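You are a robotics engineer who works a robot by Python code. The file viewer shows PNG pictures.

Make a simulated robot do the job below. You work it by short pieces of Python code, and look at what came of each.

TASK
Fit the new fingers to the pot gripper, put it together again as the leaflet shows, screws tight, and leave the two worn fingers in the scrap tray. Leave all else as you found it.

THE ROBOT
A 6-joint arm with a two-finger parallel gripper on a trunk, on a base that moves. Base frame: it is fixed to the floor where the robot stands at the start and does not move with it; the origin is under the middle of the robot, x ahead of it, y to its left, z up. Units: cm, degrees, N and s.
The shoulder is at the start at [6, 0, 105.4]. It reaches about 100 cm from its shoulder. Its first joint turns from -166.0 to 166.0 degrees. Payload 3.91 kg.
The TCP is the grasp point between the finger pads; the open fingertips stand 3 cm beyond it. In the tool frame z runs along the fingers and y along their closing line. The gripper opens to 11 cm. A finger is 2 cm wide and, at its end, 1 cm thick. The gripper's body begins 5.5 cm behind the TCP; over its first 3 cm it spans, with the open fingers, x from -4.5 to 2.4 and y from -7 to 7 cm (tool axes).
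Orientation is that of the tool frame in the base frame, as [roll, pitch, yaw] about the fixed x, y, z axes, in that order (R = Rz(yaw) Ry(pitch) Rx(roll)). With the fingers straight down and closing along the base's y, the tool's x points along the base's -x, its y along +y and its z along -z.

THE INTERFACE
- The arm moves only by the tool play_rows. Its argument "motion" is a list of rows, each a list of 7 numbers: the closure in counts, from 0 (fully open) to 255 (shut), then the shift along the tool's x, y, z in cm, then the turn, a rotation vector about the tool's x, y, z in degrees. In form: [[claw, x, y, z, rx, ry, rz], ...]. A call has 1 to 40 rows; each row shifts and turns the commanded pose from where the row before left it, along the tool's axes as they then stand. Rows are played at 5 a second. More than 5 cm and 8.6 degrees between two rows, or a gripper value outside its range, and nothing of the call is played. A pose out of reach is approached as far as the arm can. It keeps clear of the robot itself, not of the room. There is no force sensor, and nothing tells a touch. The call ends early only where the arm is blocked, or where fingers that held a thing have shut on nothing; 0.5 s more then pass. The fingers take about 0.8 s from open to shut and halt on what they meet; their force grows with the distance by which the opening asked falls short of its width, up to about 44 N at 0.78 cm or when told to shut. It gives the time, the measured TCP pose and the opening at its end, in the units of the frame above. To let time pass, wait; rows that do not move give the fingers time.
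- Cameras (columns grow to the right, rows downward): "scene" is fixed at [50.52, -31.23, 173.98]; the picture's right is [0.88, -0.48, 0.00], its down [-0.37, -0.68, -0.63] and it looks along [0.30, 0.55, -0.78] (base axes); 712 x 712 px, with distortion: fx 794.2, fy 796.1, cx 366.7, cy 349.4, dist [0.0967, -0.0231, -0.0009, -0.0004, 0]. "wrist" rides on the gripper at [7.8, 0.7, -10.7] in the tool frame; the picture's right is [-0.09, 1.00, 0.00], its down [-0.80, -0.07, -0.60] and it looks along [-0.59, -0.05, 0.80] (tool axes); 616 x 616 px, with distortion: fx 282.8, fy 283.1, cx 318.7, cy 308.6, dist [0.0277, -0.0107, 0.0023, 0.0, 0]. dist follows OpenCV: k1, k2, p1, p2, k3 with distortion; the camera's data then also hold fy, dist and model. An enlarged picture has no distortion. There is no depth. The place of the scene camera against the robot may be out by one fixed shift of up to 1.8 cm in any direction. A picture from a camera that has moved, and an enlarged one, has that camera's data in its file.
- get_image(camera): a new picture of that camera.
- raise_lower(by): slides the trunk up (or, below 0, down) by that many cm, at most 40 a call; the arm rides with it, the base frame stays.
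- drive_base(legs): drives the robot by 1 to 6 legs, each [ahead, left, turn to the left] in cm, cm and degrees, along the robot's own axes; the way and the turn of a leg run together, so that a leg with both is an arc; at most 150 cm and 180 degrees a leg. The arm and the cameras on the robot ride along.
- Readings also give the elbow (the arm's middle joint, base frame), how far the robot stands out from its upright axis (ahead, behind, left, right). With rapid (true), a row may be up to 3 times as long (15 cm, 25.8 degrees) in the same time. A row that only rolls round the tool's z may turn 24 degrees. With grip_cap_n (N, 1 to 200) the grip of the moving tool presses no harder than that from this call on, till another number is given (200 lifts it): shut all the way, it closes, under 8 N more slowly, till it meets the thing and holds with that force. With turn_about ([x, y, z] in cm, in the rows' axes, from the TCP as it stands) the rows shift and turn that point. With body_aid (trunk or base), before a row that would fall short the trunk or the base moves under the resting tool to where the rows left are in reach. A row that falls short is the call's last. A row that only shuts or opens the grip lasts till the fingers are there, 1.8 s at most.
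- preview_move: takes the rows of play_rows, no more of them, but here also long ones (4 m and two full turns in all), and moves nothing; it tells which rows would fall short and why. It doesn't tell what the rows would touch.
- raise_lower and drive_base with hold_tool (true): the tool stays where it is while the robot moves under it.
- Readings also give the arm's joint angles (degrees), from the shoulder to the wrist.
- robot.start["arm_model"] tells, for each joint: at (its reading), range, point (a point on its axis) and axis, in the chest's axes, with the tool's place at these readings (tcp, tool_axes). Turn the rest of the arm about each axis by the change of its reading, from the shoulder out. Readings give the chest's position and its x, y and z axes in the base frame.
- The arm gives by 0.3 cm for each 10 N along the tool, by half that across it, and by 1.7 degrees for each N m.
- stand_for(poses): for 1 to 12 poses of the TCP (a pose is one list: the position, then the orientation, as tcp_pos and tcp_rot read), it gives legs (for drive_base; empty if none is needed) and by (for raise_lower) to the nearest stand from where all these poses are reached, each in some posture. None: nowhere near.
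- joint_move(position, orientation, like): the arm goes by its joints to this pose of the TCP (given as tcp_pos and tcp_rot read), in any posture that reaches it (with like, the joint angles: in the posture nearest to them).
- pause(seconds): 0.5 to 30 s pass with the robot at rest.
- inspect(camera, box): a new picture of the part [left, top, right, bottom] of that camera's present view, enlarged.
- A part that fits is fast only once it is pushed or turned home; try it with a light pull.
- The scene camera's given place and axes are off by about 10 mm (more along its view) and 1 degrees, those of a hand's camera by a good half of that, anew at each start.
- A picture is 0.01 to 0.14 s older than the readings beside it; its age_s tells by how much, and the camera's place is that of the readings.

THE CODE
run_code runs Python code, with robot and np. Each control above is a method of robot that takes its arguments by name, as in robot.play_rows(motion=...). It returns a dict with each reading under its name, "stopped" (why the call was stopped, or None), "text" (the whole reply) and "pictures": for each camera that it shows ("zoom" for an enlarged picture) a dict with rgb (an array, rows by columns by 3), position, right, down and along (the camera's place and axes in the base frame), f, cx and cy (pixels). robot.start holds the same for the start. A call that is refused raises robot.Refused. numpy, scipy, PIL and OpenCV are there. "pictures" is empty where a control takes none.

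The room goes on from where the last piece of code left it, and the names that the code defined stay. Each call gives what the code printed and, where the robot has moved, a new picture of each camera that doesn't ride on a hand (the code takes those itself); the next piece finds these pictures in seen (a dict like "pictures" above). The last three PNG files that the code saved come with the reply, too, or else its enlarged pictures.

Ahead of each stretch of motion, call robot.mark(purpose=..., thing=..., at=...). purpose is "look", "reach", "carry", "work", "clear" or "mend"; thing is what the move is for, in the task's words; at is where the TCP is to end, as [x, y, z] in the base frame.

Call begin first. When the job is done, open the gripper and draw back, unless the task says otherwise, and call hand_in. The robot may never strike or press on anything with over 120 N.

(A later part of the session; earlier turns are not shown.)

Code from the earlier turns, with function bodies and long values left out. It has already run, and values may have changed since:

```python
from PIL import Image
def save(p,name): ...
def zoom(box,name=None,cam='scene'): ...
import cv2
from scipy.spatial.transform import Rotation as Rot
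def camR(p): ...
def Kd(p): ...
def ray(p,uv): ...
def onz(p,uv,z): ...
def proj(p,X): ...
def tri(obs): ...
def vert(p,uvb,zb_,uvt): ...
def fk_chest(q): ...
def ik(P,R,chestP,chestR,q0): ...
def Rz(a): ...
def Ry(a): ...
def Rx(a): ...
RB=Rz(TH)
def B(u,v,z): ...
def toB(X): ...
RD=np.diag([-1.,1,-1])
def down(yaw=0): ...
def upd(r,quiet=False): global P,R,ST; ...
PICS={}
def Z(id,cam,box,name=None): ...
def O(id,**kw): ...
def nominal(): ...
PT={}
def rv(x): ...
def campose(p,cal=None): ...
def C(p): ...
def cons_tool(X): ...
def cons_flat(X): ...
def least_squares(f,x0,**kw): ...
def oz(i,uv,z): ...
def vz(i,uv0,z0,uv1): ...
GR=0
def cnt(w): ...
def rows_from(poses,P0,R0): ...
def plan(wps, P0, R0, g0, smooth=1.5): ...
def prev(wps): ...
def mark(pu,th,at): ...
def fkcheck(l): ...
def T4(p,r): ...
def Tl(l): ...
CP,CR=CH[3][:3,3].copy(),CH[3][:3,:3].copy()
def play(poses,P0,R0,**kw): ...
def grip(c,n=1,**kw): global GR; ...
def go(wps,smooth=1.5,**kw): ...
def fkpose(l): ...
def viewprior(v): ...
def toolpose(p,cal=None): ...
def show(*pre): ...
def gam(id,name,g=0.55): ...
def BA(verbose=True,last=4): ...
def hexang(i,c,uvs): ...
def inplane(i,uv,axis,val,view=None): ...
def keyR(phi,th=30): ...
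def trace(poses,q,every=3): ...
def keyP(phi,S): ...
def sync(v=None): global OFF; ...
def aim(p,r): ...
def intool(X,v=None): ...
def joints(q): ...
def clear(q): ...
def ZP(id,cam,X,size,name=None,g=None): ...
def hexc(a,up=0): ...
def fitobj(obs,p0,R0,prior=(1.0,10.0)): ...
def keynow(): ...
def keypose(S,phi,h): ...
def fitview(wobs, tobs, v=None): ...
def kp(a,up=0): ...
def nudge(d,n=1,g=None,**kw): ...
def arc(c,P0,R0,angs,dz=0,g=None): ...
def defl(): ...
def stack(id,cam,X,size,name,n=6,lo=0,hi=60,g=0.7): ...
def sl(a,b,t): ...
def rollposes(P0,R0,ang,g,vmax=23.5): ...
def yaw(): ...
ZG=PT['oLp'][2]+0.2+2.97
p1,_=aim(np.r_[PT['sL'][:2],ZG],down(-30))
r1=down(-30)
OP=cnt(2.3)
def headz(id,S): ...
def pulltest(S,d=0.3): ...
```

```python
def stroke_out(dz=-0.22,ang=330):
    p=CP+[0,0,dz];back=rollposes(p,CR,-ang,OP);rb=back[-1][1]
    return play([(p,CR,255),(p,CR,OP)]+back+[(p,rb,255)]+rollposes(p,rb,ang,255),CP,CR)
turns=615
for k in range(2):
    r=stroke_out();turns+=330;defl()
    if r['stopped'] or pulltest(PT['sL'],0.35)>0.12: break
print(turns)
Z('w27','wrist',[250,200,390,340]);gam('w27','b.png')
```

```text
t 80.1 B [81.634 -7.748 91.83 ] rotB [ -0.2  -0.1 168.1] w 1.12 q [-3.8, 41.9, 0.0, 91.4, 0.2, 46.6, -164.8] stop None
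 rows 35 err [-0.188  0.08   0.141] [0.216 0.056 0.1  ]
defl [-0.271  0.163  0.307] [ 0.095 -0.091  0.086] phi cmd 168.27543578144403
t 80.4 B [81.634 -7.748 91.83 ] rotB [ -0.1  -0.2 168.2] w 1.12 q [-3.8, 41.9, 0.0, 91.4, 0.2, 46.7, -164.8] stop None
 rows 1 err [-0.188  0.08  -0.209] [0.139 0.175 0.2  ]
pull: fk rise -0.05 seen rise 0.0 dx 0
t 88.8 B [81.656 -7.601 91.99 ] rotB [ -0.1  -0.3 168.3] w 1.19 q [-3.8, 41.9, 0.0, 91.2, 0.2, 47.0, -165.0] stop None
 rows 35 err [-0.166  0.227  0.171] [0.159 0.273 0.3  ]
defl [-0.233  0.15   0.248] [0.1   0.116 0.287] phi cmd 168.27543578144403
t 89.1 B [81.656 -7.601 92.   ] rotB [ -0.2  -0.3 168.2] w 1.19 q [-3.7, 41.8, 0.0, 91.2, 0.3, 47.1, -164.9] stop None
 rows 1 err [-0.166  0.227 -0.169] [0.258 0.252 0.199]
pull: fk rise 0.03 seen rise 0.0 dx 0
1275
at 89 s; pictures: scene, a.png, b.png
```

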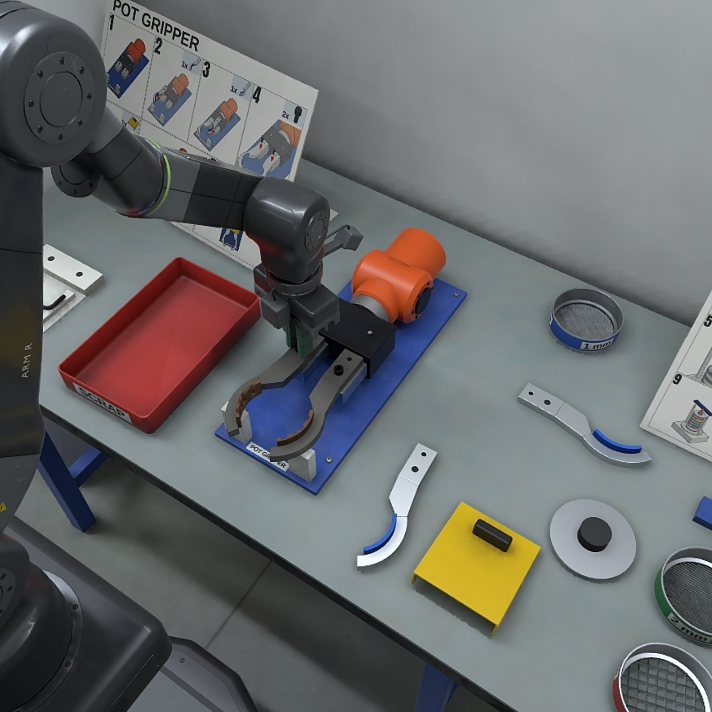

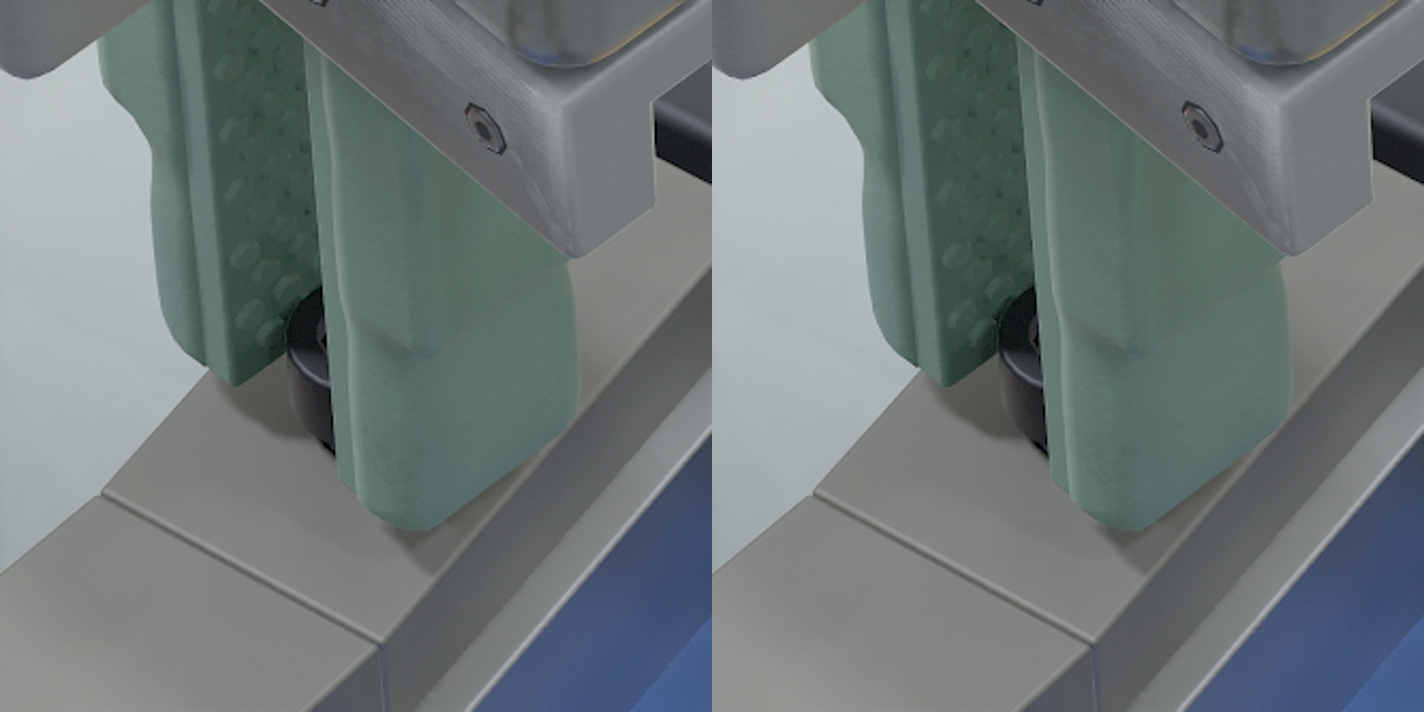

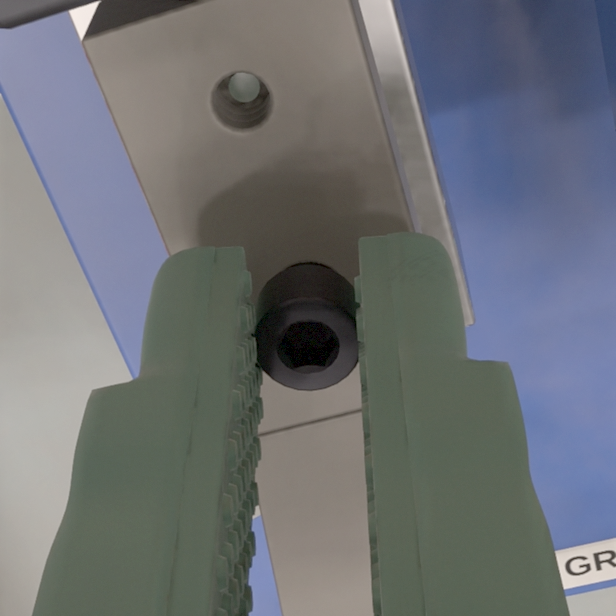

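```python
for k in range(2):
    r=stroke_out(-0.235);turns+=330;defl()
    if r['stopped'] or pulltest(PT['sL'],0.35)>0.12: break
print(turns)
Z('w28','wrist',[250,200,390,340]);gam('w28','b.png')
```

```text
t 97.7 B [81.639 -7.739 92.16 ] rotB [ -0.4  -0.2 168.1] w 1.1 q [-3.6, 41.6, 0.0, 91.2, 0.6, 47.0, -165.2] stop None
 rows 35 err [-0.183  0.089  0.226] [0.433 0.113 0.099]
defl [-0.184  0.157  0.345] [ 0.394 -0.183  0.02 ] phi cmd 168.27543578144403
t 98.2 B [81.643 -7.73  92.16 ] rotB [ -0.3   0.  168.4] w 1.1 q [-3.7, 41.5, 0.0, 91.4, 0.4, 47.0, -165.3] stop None
 rows 1 err [-0.179  0.098 -0.124] [ 0.294 -0.061  0.4  ]
pull: fk rise 0.02 seen rise 0.03 dx 1
t 106.6 B [81.651 -7.78  92.16 ] rotB [  0.   -0.1 168.2] w 1.19 q [-3.8, 41.7, 0.0, 91.2, 0.0, 47.2, -164.8] stop None
 rows 35 err [-0.171  0.049  0.111] [0.021 0.098 0.2  ]
defl [-0.251  0.161  0.229] [-0.044  0.111  0.223] phi cmd 168.27543578144403
t 107.2 B [81.692 -7.915 92.59 ] rotB [  0.1   0.  168.1] w 1.19 q [-3.8, 41.2, 0.0, 91.2, -0.1, 47.4, -164.6] stop None
 rows 1 err [-0.131 -0.087  0.191] [-0.098  0.021  0.1  ]
pull: fk rise 0.42 seen rise 0.31 dx 3
1935
at 107 s; pictures: scene, a.png, b.png
```

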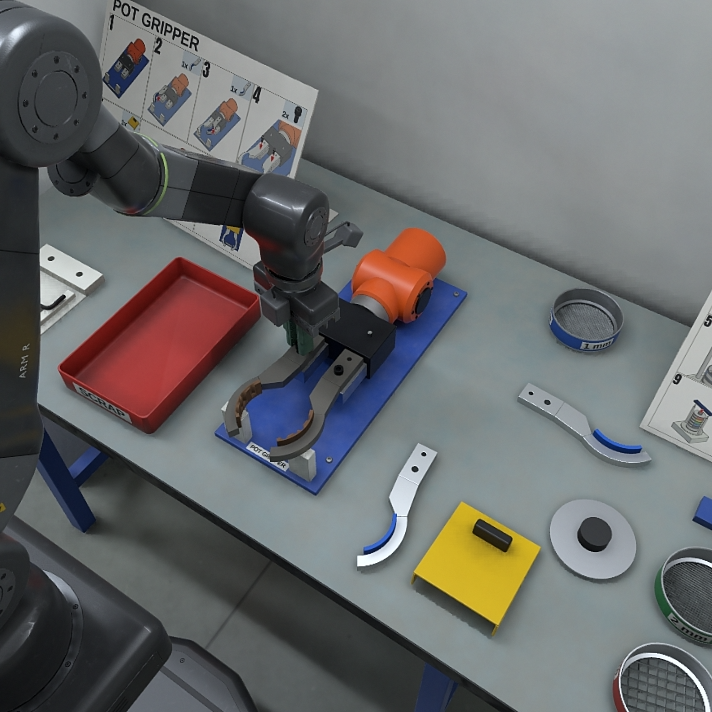

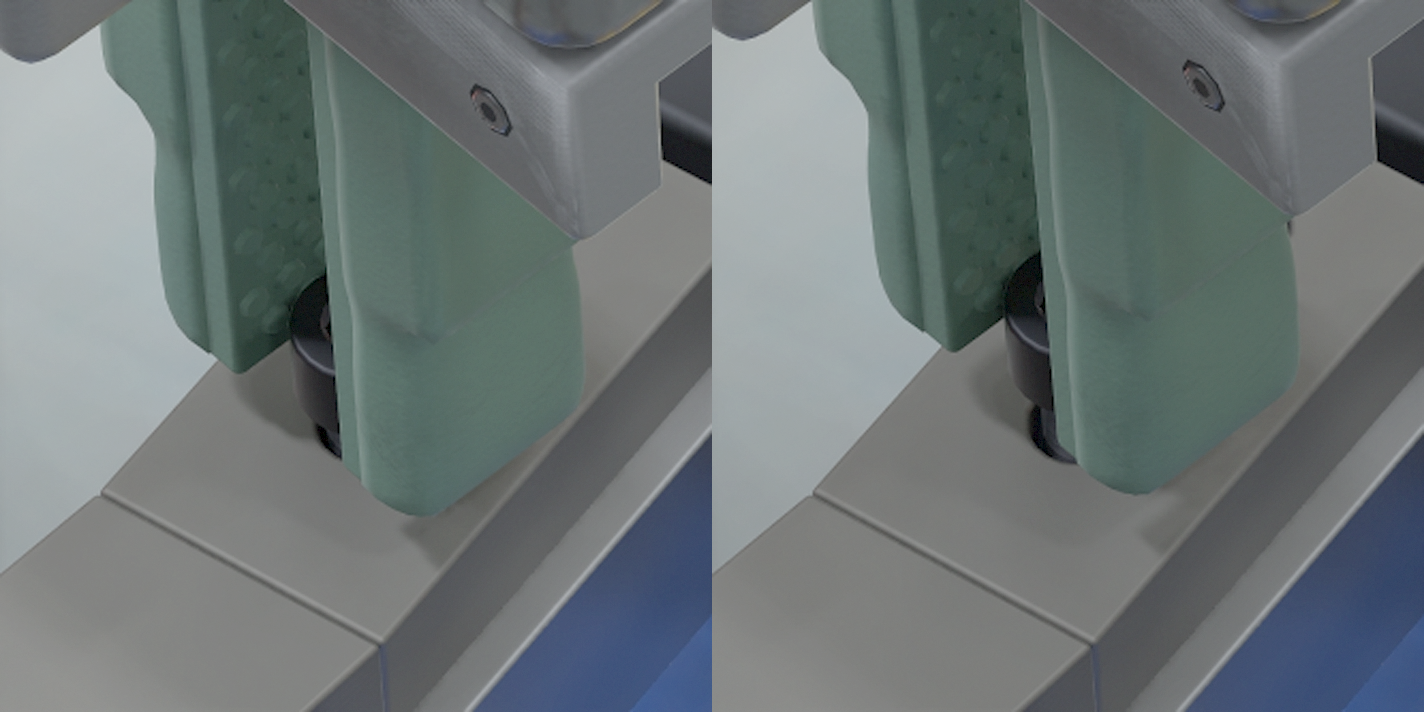

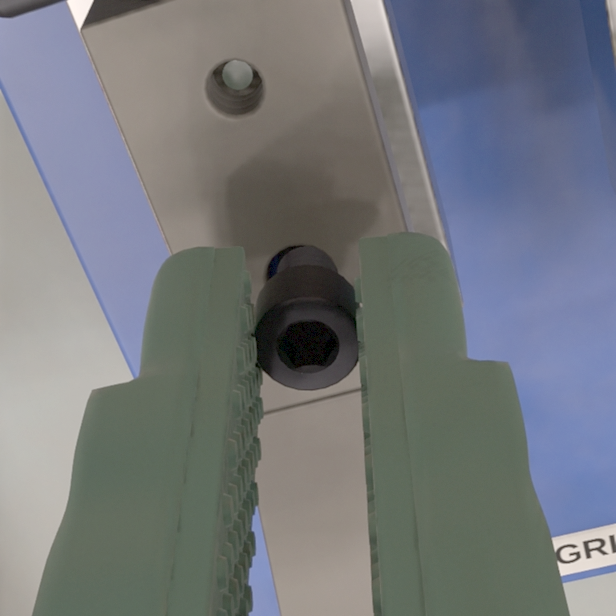

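```python
mark('carry','left screw',PT['hL']+[0,0,3.7])
OFF=(B(-0.15,0.0,0.1),np.eye(3))
p1,r1=aim(PT['hL']+[0,0,5.7],down(70))
r=go([(CP+[0,0,1.5],None,None,0.8),(CP+[0,0,3.2],None,None,2),(p1+B(0,-2,5),sl(CR,r1,.95),None,4.5),(p1+[0,0,1],r1,None,3),(p1,r1,None,1)]);defl()
Z('w29','wrist',[170,110,470,410]);gam('w29','a.png',.7);Z('s29','scene',[0,215,110,325]);gam('s29','b.png',.7);Z('w29a','wrist',[280,220,360,300]);gam('w29a','c.png')
```

```text
t 111.4 B [78.723 39.136 87.13 ] rotB [-0.2  0.  70. ] w 1.19 q [-50.1, 59.7, 0.0, 63.1, -0.1, 57.0, -20.3] stop None
 rows 19 err [-0.252  0.012 -0.031] [-0.068 -0.188 -0.   ]
defl [-0.4    0.252 -0.014] [-0.031 -0.187  0.077] phi cmd 70.27543578144403
at 111 s; pictures: scene, a.png, b.png, c.png
```

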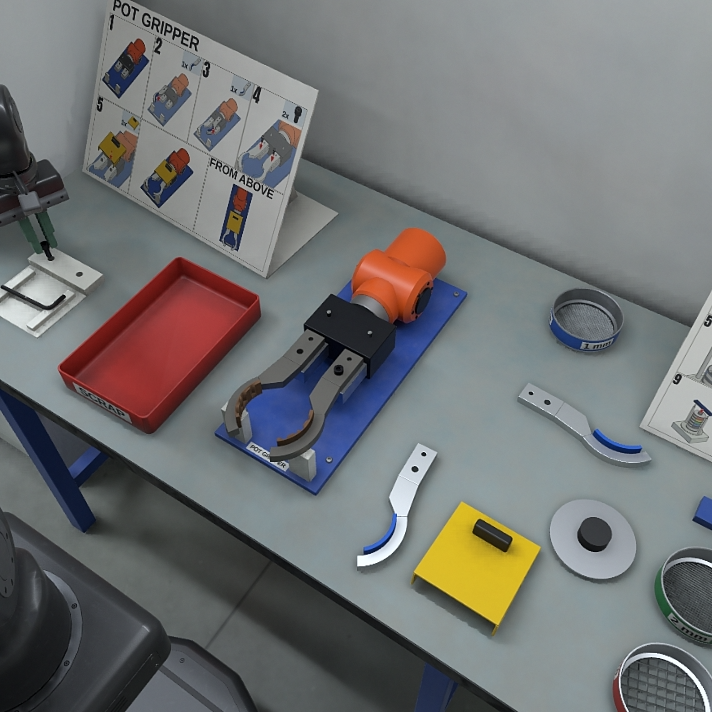

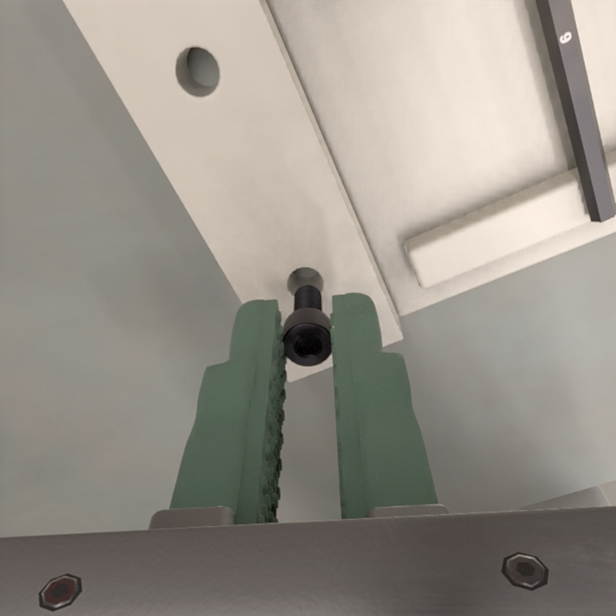

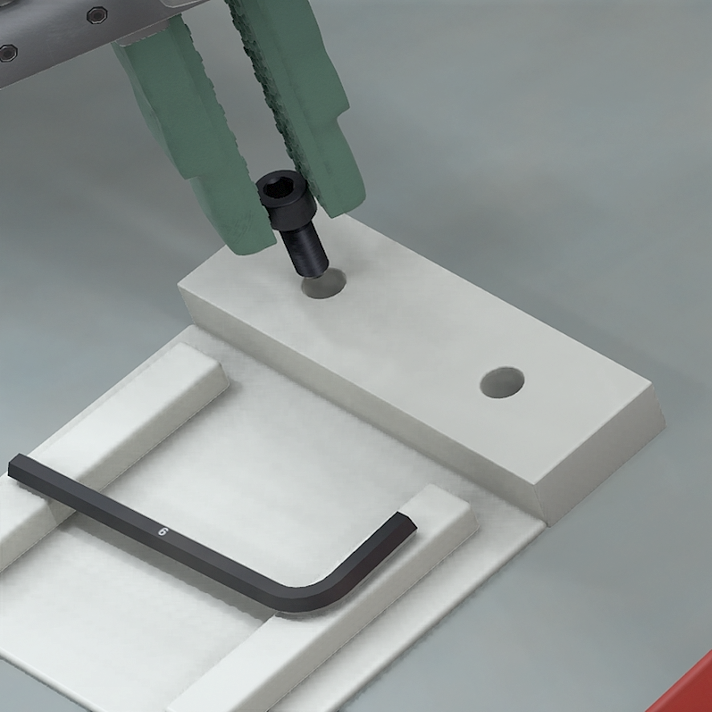

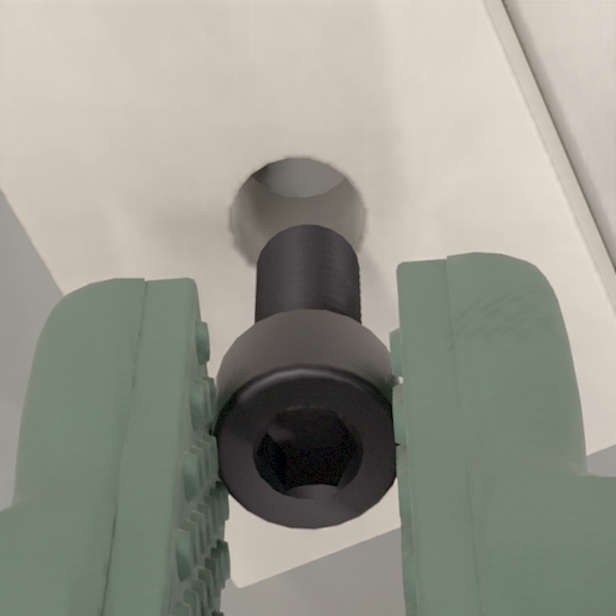

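```python
fitview([('w29','hR',(198,71.5)),('w29a','hL',(299,221)),('w29','bLF',(402,339)),('w29a','bLB',(238,588))],[('s29',PT['T_s3'],(97,15.5)),('s29',PT['T_s4'],(7.5,53))])
hd,e=tri([(C('w29a'),(307,451)),(C('s29'),(280,187))]);print(intool(hd),e)
tp,e=tri([(C('w29a'),(308,273)),(C('s29'),(313,266))]);print(intool(tp),e,toB(tp-PT['hL']))
print(oz('w29',(566,38),PT['k6'][2]),toB(PT['k6']))
```

```text
res [ 0.   0.6 -0.5 -0.1  1.7 -0.9 -0.1 -0.   0.3 -0.1 -0.4  0.4] [ 0.065 -0.005  0.038 -0.014  0.012 -0.022]
off [-0.201  0.086 -0.058] [-0.054 -0.146  0.023]
[-0.088 -0.005  2.319] [0.008, 0.008]
[-0.164 -0.008  5.088] [0.006, 0.006] [0.025 0.233 0.454]
[70.914 35.988 81.828] [70.762 35.967 81.828]
at 111 s; pictures: none, as the robot has not moved
```

```python
p0=CP+B(-0.02,-0.21,-0.1)
r=go([(p0,None,None,0.25),(p0+[0,0,-1.87],None,None,0.5)],smooth=1);defl()
HL_PUT=(CP.copy(),CR.copy())
Z('w30a','wrist',[280,220,360,300]);gam('w30a','a.png');Z('s30','scene',[0,215,110,325]);gam('s30','b.png',.7)
```

```text
t 112.9 B [78.829 38.954 85.17 ] rotB [-0.2  0.  70. ] w 1.19 q [-49.9, 61.3, 0.0, 63.5, -0.1, 55.1, -20.5] stop None
 rows 6 err [-0.126  0.04  -0.021] [-0.068 -0.188 -0.   ]
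defl [-0.332  0.167  0.033] [-0.106 -0.121  0.072] phi cmd 70.27543578144405
at 113 s; pictures: scene, a.png, b.png
```

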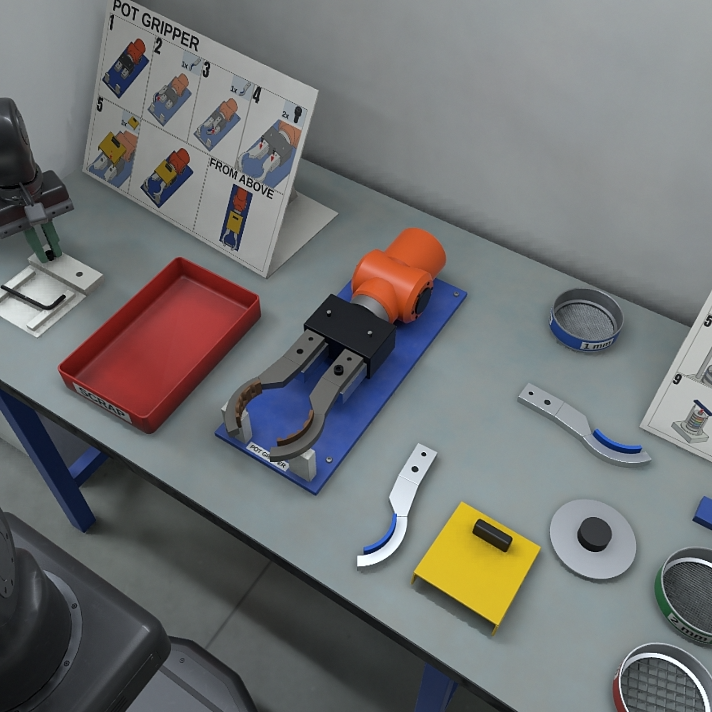

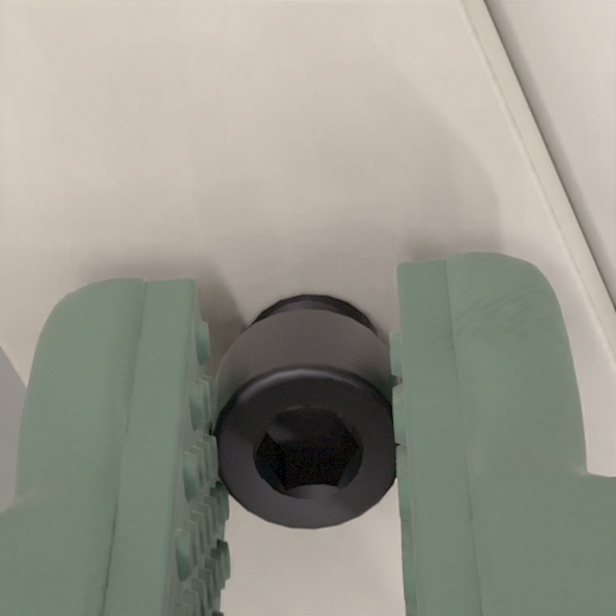

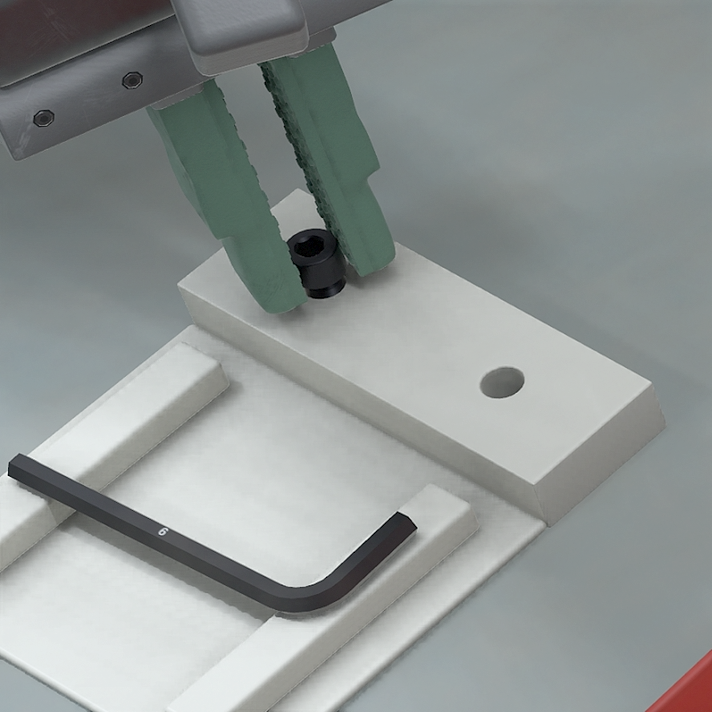

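```python
mark('clear','left screw',CP+[0,0,2])
grip(OP)
Z('w31a','wrist',[280,220,360,300]);gam('w31a','c.png')
mark('reach','right screw',[*PT['sR'][:2],ZG])
OFF=(B(-0.2,0.06,0.05),np.eye(3))
p1,r1=aim(np.r_[PT['sR'][:2],ZG+1.0],down(-50))
r=go([(CP+[0,0,2],None,None,1.5),(B(79.5,22,94),sl(CR,r1,.33),None,4.5),(p1+B(0,2,2.8),sl(CR,r1,.95),None,4.5),(p1,r1,None,1.5)],smooth=2);defl()
Z('w32','wrist',[170,110,470,410]);gam('w32','a.png',.7);ZP('s32','scene',PT['sR']+[0,0,3],130,'b.png')
```

```text
t 113.7 B [78.848 38.989 85.16 ] rotB [-0.2  0.1 70. ] w 2.28 q [-49.9, 61.4, 0.0, 63.3, -0.1, 55.2, -20.5] stop None
t 118.3 B [ 81.514 -14.214  92.85 ] rotB [  0.1  -0.1 -50. ] w 2.28 q [3.7, 41.7, 0.0, 89.6, 0.0, 48.4, 46.0] stop None
 rows 20 err [-0.328 -0.026  0.372] [-0.012 -0.141  0.   ]
defl [-0.163  0.154  0.414] [-0.037 -0.279 -0.085] phi cmd 310.275435781444
at 118 s; pictures: scene, c.png, a.png, b.png
```

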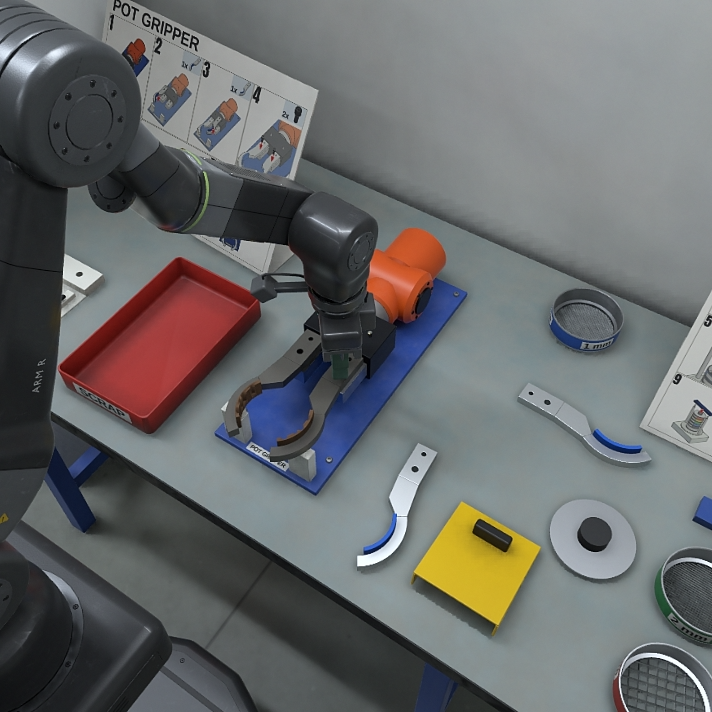

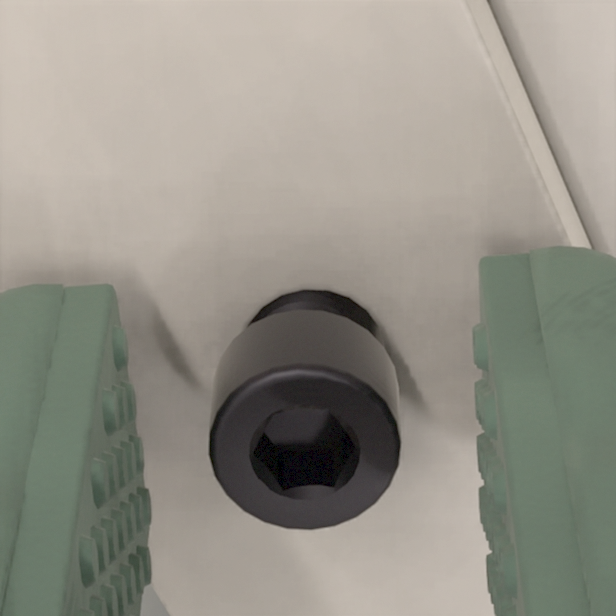

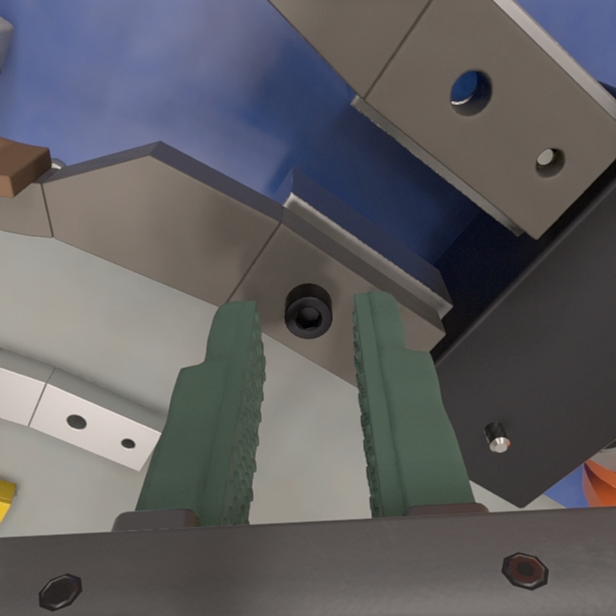

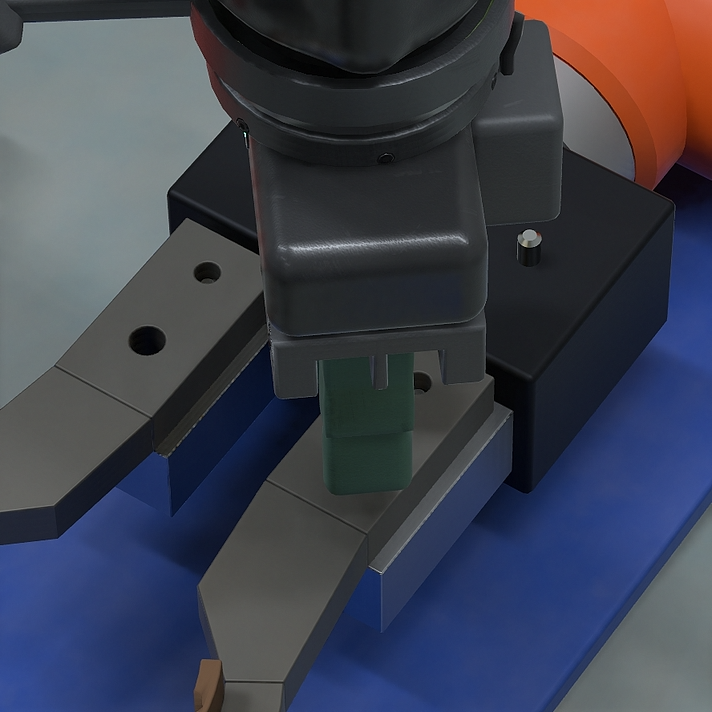

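```python
fitview([('w32','oRsI',(281,221)),('w32','oRkink',(152,154)),('w32','oRjO',(52,237)),('w32','oReI',(445,335)),('w32','pinR',(500,445.5)),('w32','f1h',(77,422)),('w32','f1p',(128.5,443.5)),('w32','oLp',(550,162)),('w32',PT['sR']+[0,0,.015],(309,317.5))],[])
p1,_=aim(np.r_[PT['sR'][:2],ZG+0.12],down(-50));r1=down(-50);print(toB(p1-CP))
assert np.linalg.norm((p1-CP)[:2])<0.3
r=play(plan([(p1,r1,None,0.6)],CP,CR,GR,1)+[(p1,r1,255)],CP,CR);defl()
Z('w33','wrist',[250,200,390,340]);gam('w33','a.png')
mark('work','right screw',p1)
r=play(rollposes(CP,CR,212,255),CP,CR);defl()
Z('w34','wrist',[250,200,390,340]);gam('w34','b.png')
```

```text
res [ 0.   1.6 -2.4  0.8  1.1  0.3  0.3 -2.2  0.3  0.5  0.2 -1.6  0.2 -1.4
  1.  -0.6 -0.5  0.9] [-0.101  0.034  0.017 -0.04   0.08  -0.048]
off [-0.241  0.051  0.323] [ 0.041 -0.139 -0.041]
[ 0.041  0.009 -1.153]
t 119.8 B [ 81.562 -14.273  91.35 ] rotB [ -0.   -0.1 -50. ] w 1.2 q [3.8, 43.2, 0.0, 89.8, -0.1, 47.0, 46.0] stop None
 rows 4 err [-0.321 -0.094  0.025] [-0.077 -0.064  0.   ]
defl [-0.239  0.019  0.232] [-0.083  0.021 -0.116] phi cmd 310.275435781444
t 122.4 B [ 81.553 -14.099  91.48 ] rotB [ -0.2  -0.2 162.3] w 1.2 q [3.8, 43.1, 0.0, 89.8, 0.4, 47.3, -166.7] stop None
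 rows 11 err [-0.329  0.081  0.155] [0.252 0.129 0.3  ]
defl [-0.553 -0.061  0.216] [0.267 0.155 0.239] phi cmd 162.275435781444
at 122 s; pictures: scene, a.png, b.png
```

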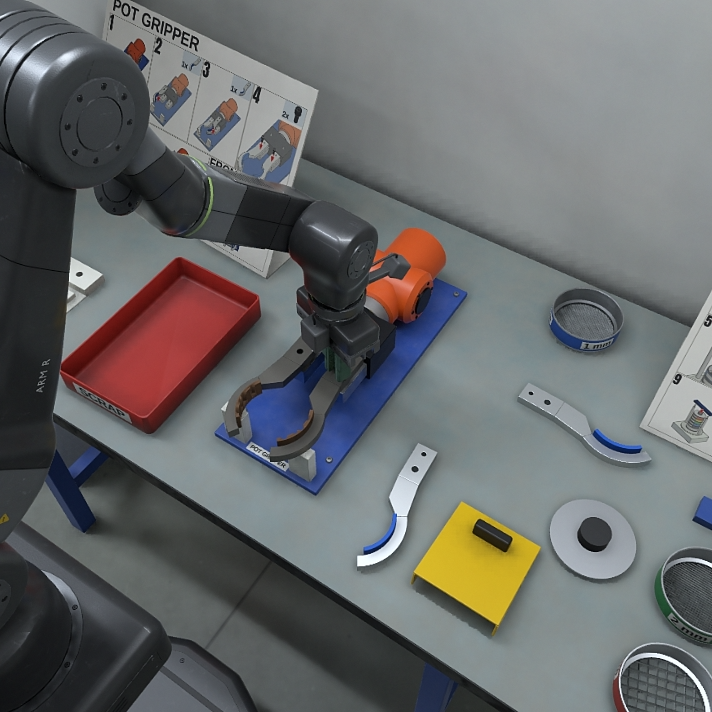

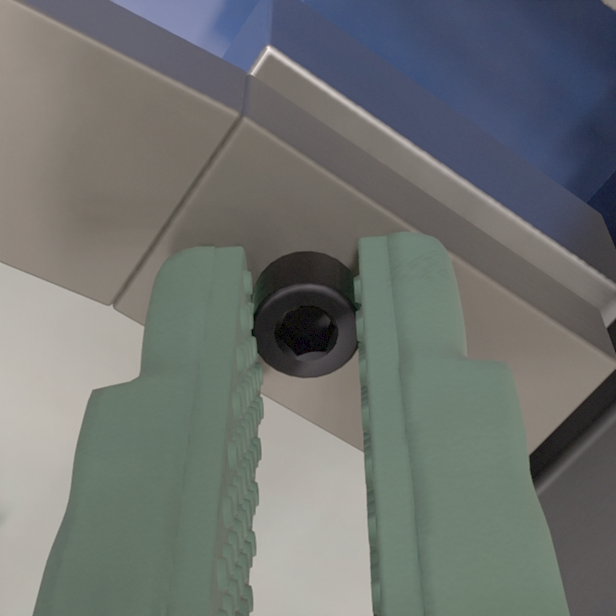

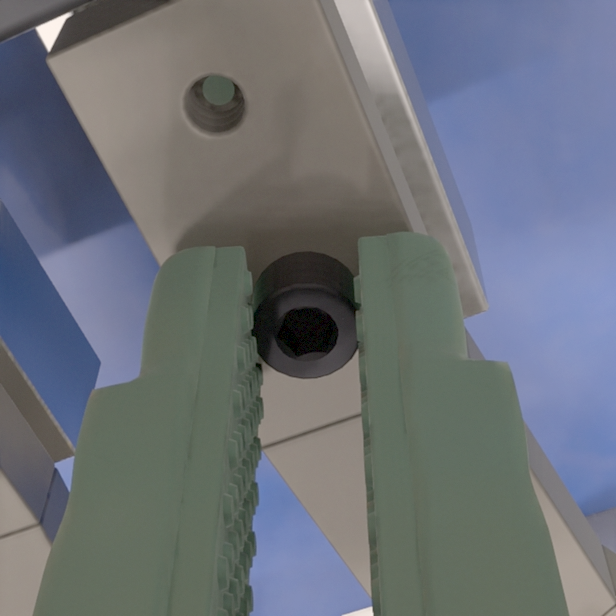

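```python
def stroke(ang,dz):
    # open, wind back, shift by dz while open, grip, turn by ang (+ = anticlockwise)
    p=CP+[0,0,dz];s=np.sign(ang);r1=CR@Rz(s*6);back=rollposes(p,r1,-(ang-s*6),OP);rb=back[-1][1]
    return play([(CP,CR,OP),(p,r1,OP)]+back+[(p,rb,255)]+rollposes(p,rb,ang,255),CP,CR)
for k in range(5):
    r=stroke(330,0.11);defl()
    if r['stopped']: break
pulltest(PT['sR'],0.35)
Z('w35','wrist',[250,200,390,340]);gam('w35','b.png')
```

```text
t 130.6 B [ 81.663 -14.169  91.62 ] rotB [ -0.1  -0.3 162.1] w 1.13 q [3.7, 43.1, 0.0, 89.5, 0.1, 47.6, -166.3] stop None
 rows 34 err [-0.219  0.01   0.185] [0.188 0.255 0.1  ]
defl [-0.34  -0.08   0.236] [0.06  0.188 0.148] phi cmd 162.27543578144397
t 138.8 B [ 81.727 -14.135  91.73 ] rotB [  0.1  -0.1 162.2] w 1.21 q [3.8, 42.9, 0.0, 89.6, 0.1, 47.4, -166.5] stop None
 rows 34 err [-0.156  0.044  0.185] [-0.064  0.126  0.2  ]
defl [-0.276  0.103  0.261] [ 0.032 -0.095  0.261] phi cmd 162.27543578144397
t 147.3 B [ 81.7   -14.121  91.75 ] rotB [  0.    0.  162.3] w 1.15 q [3.8, 42.9, 0.0, 89.7, 0.1, 47.4, -166.7] stop None
 rows 34 err [-0.182  0.058  0.095] [ 0.  -0.   0.3]
defl [-0.362  0.104  0.108] [0.041 0.007 0.456] phi cmd 162.27543578144397
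t 155.7 B [ 81.707 -14.193  91.94 ] rotB [  0.    0.  162.3] w 1.18 q [3.8, 42.7, 0.0, 89.6, 0.1, 47.6, -166.7] stop None
 rows 34 err [-0.175 -0.014  0.175] [ 0.  -0.   0.3]
defl [-0.296  0.093  0.209] [ 0.039 -0.094  0.461] phi cmd 162.27543578144395
t 164.1 B [ 81.671 -14.219  91.96 ] rotB [ -0.4   0.2 162.3] w 1.17 q [3.9, 42.6, 0.0, 89.7, 0.5, 47.5, -167.0] stop None
 rows 34 err [-0.212 -0.039  0.085] [ 0.319 -0.313  0.301]
defl [-0.37   0.123  0.113] [ 0.324 -0.221  0.391] phi cmd 162.27543578144395
t 165.1 B [ 81.608 -14.082  92.3  ] rotB [ -0.3   0.  162.2] w 1.17 q [3.8, 42.1, 0.0, 89.7, 0.4, 47.9, -166.5] stop None
 rows 1 err [-0.275  0.097  0.075] [ 0.285 -0.092  0.2  ]
pull: fk rise 0.42 seen rise 0.36 dx 1
at 165 s; pictures: scene, a.png, b.png
```

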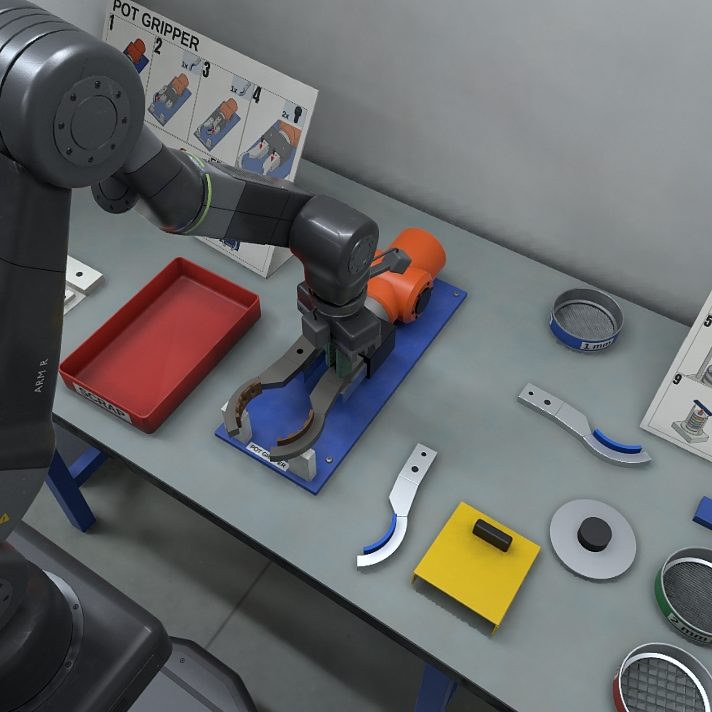

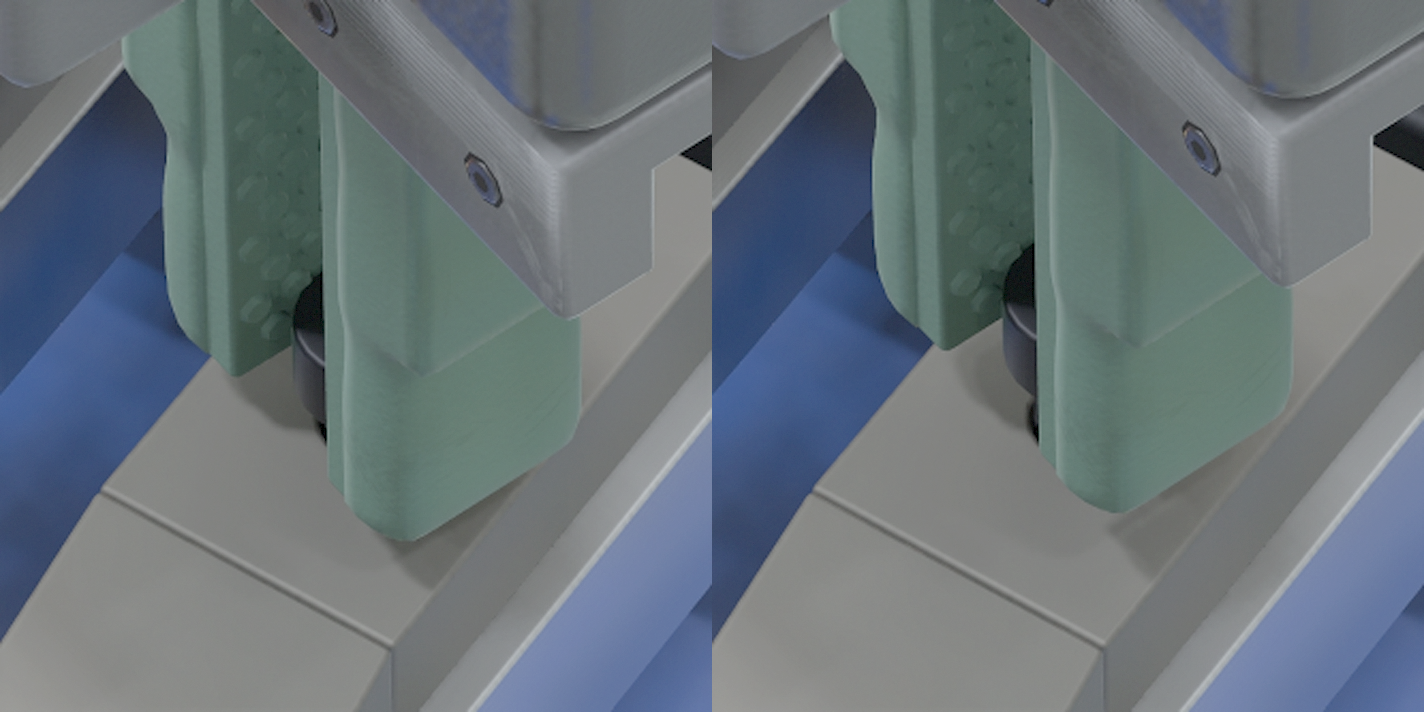

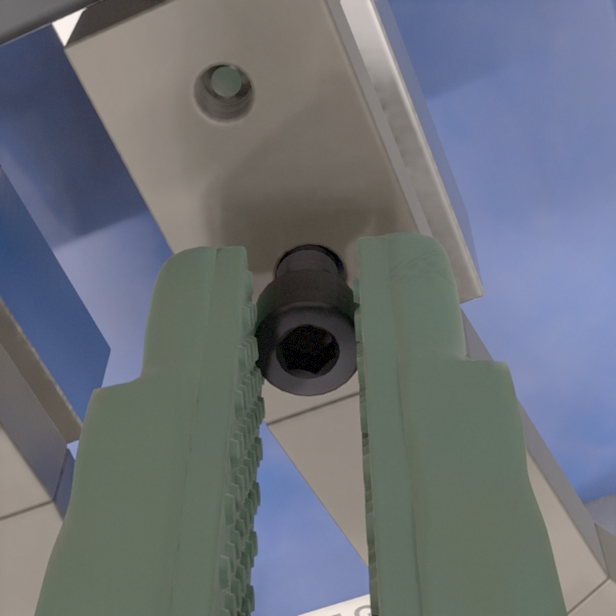

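```python
mark('carry','right screw',PT['hR']+[0,0,3.7])
p1=HL_PUT[0]+PT['hR']-PT['hL']+[0,0,2.0];r1=down(70)
r=go([(CP+[0,0,1.5],None,None,0.8),(CP+[0,0,3.4],None,None,2),(B(80.5,5,95.5),sl(CR,r1,.42),None,4.5),(p1+B(0,-2,4),sl(CR,r1,.95),None,4.5),(p1+[0,0,1],r1,None,3),(p1,r1,None,1)]);defl()
Z('w36','wrist',[170,110,470,410]);gam('w36','a.png',.7);Z('s36','scene',[10,215,120,325]);gam('s36','b.png',.7);Z('w36a','wrist',[280,220,360,300]);gam('w36a','c.png')
```

```text
t 169.7 B [78.802 33.04  87.12 ] rotB [ 0.  -0.3 70.2] w 1.17 q [-46.0, 55.5, 0.0, 72.4, 0.2, 51.8, -24.8] stop None
 rows 18 err [-0.192  0.132 -0.082] [ 0.282 -0.102  0.2  ]
defl [-0.333  0.08   0.089] [ 0.212 -0.089  0.292] phi cmd 70.27543578144403
at 170 s; pictures: scene, a.png, b.png, c.png
```

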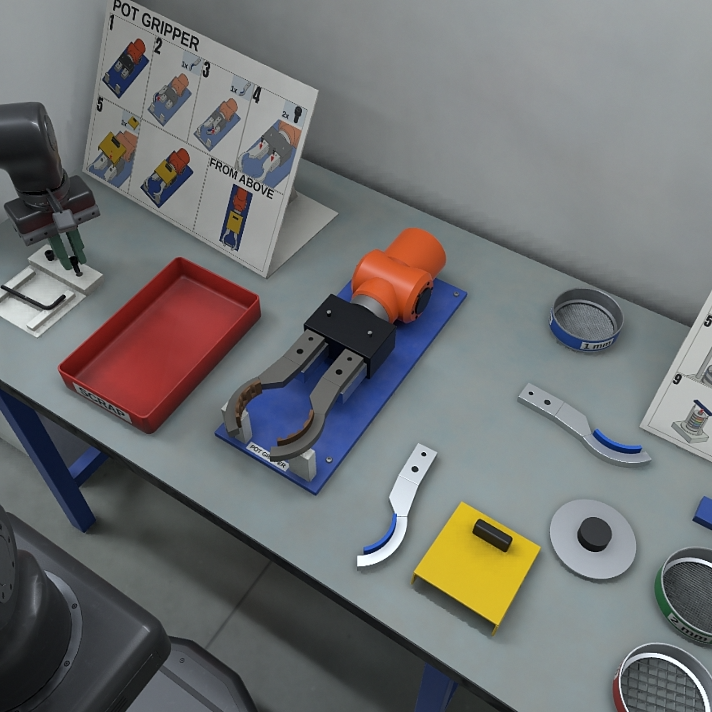

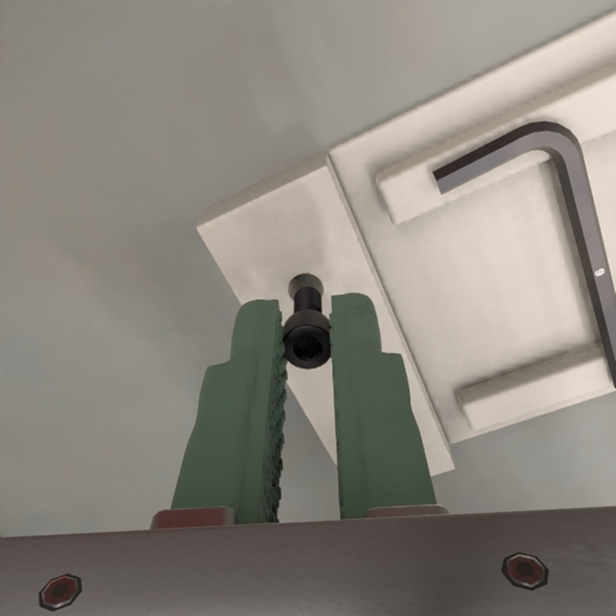

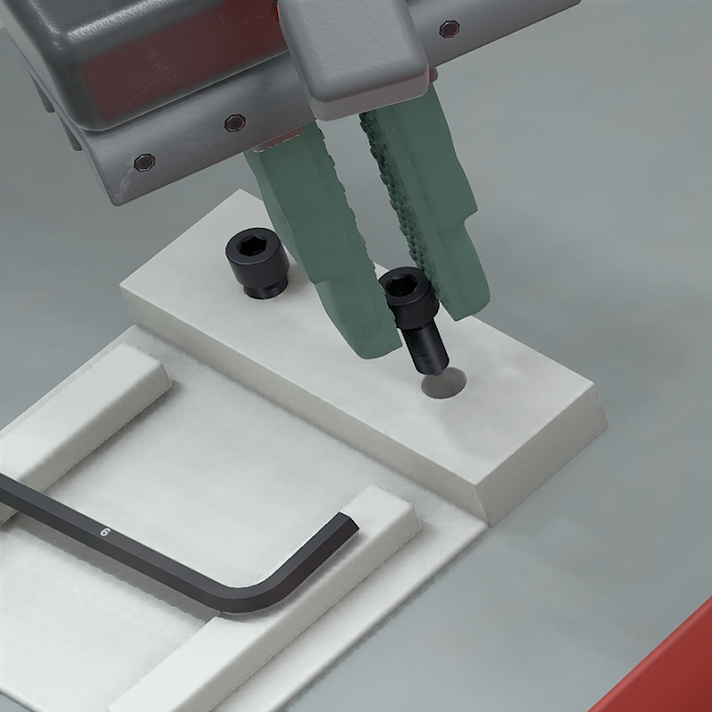

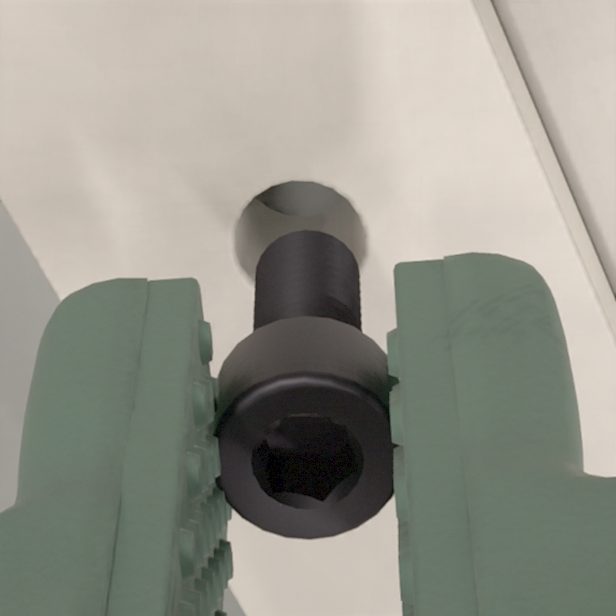

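```python
fitview([('w36a','hR',(301,244)),('w36','bLF',(454,468)),('w36','bRB',(196,227)),('w36','bRF',(326,164))],[('s36',PT['T_s3'],(234.5,122.5)),('s36',PT['T_s4'],(144.5,162)),('s36',PT['T_s2'],(449,28.5))])
tp,e=tri([(C('w36a'),(307,279)),(C('s36'),(433,363))]);d=tp-PT['hR'];print(intool(tp),e,toB(d))
assert np.linalg.norm(d[:2])<0.25
p0=CP+[-d[0],-d[1],-0.1]
r=go([(p0,None,None,0.25),(p0+[0,0,-(d[2]+1.45)],None,None,0.5)],smooth=1);defl()
HR_PUT=(CP.copy(),CR.copy())
Z('w37a','wrist',[280,220,360,300]);gam('w37a','a.png');Z('stray','scene',[50,230,270,450],'b.png')
```

```text
res [-1.3 -1.7  1.   0.2  0.2  1.2  0.4  1.1  0.8  0.1  0.4  0.1  0.2  0. ] [-0.053 -0.054  0.062  0.044  0.038 -0.002]
off [-0.278  0.043  0.065] [ 0.184 -0.116  0.255]
[-0.13  -0.004  4.915] [0.002, 0.002] [-0.09  -0.03   0.781]
t 171.3 B [78.802 33.04  84.88 ] rotB [ 0.  -0.2 70.2] w 1.17 q [-46.0, 57.7, 0.0, 72.4, 0.2, 49.6, -24.8] stop None
 rows 7 err [-0.282  0.102  0.009] [ 0.188 -0.068  0.2  ]
defl [-0.387  0.078  0.204] [ 0.204 -0.095  0.286] phi cmd 70.27543578144405
at 171 s; pictures: scene, a.png, b.png
```

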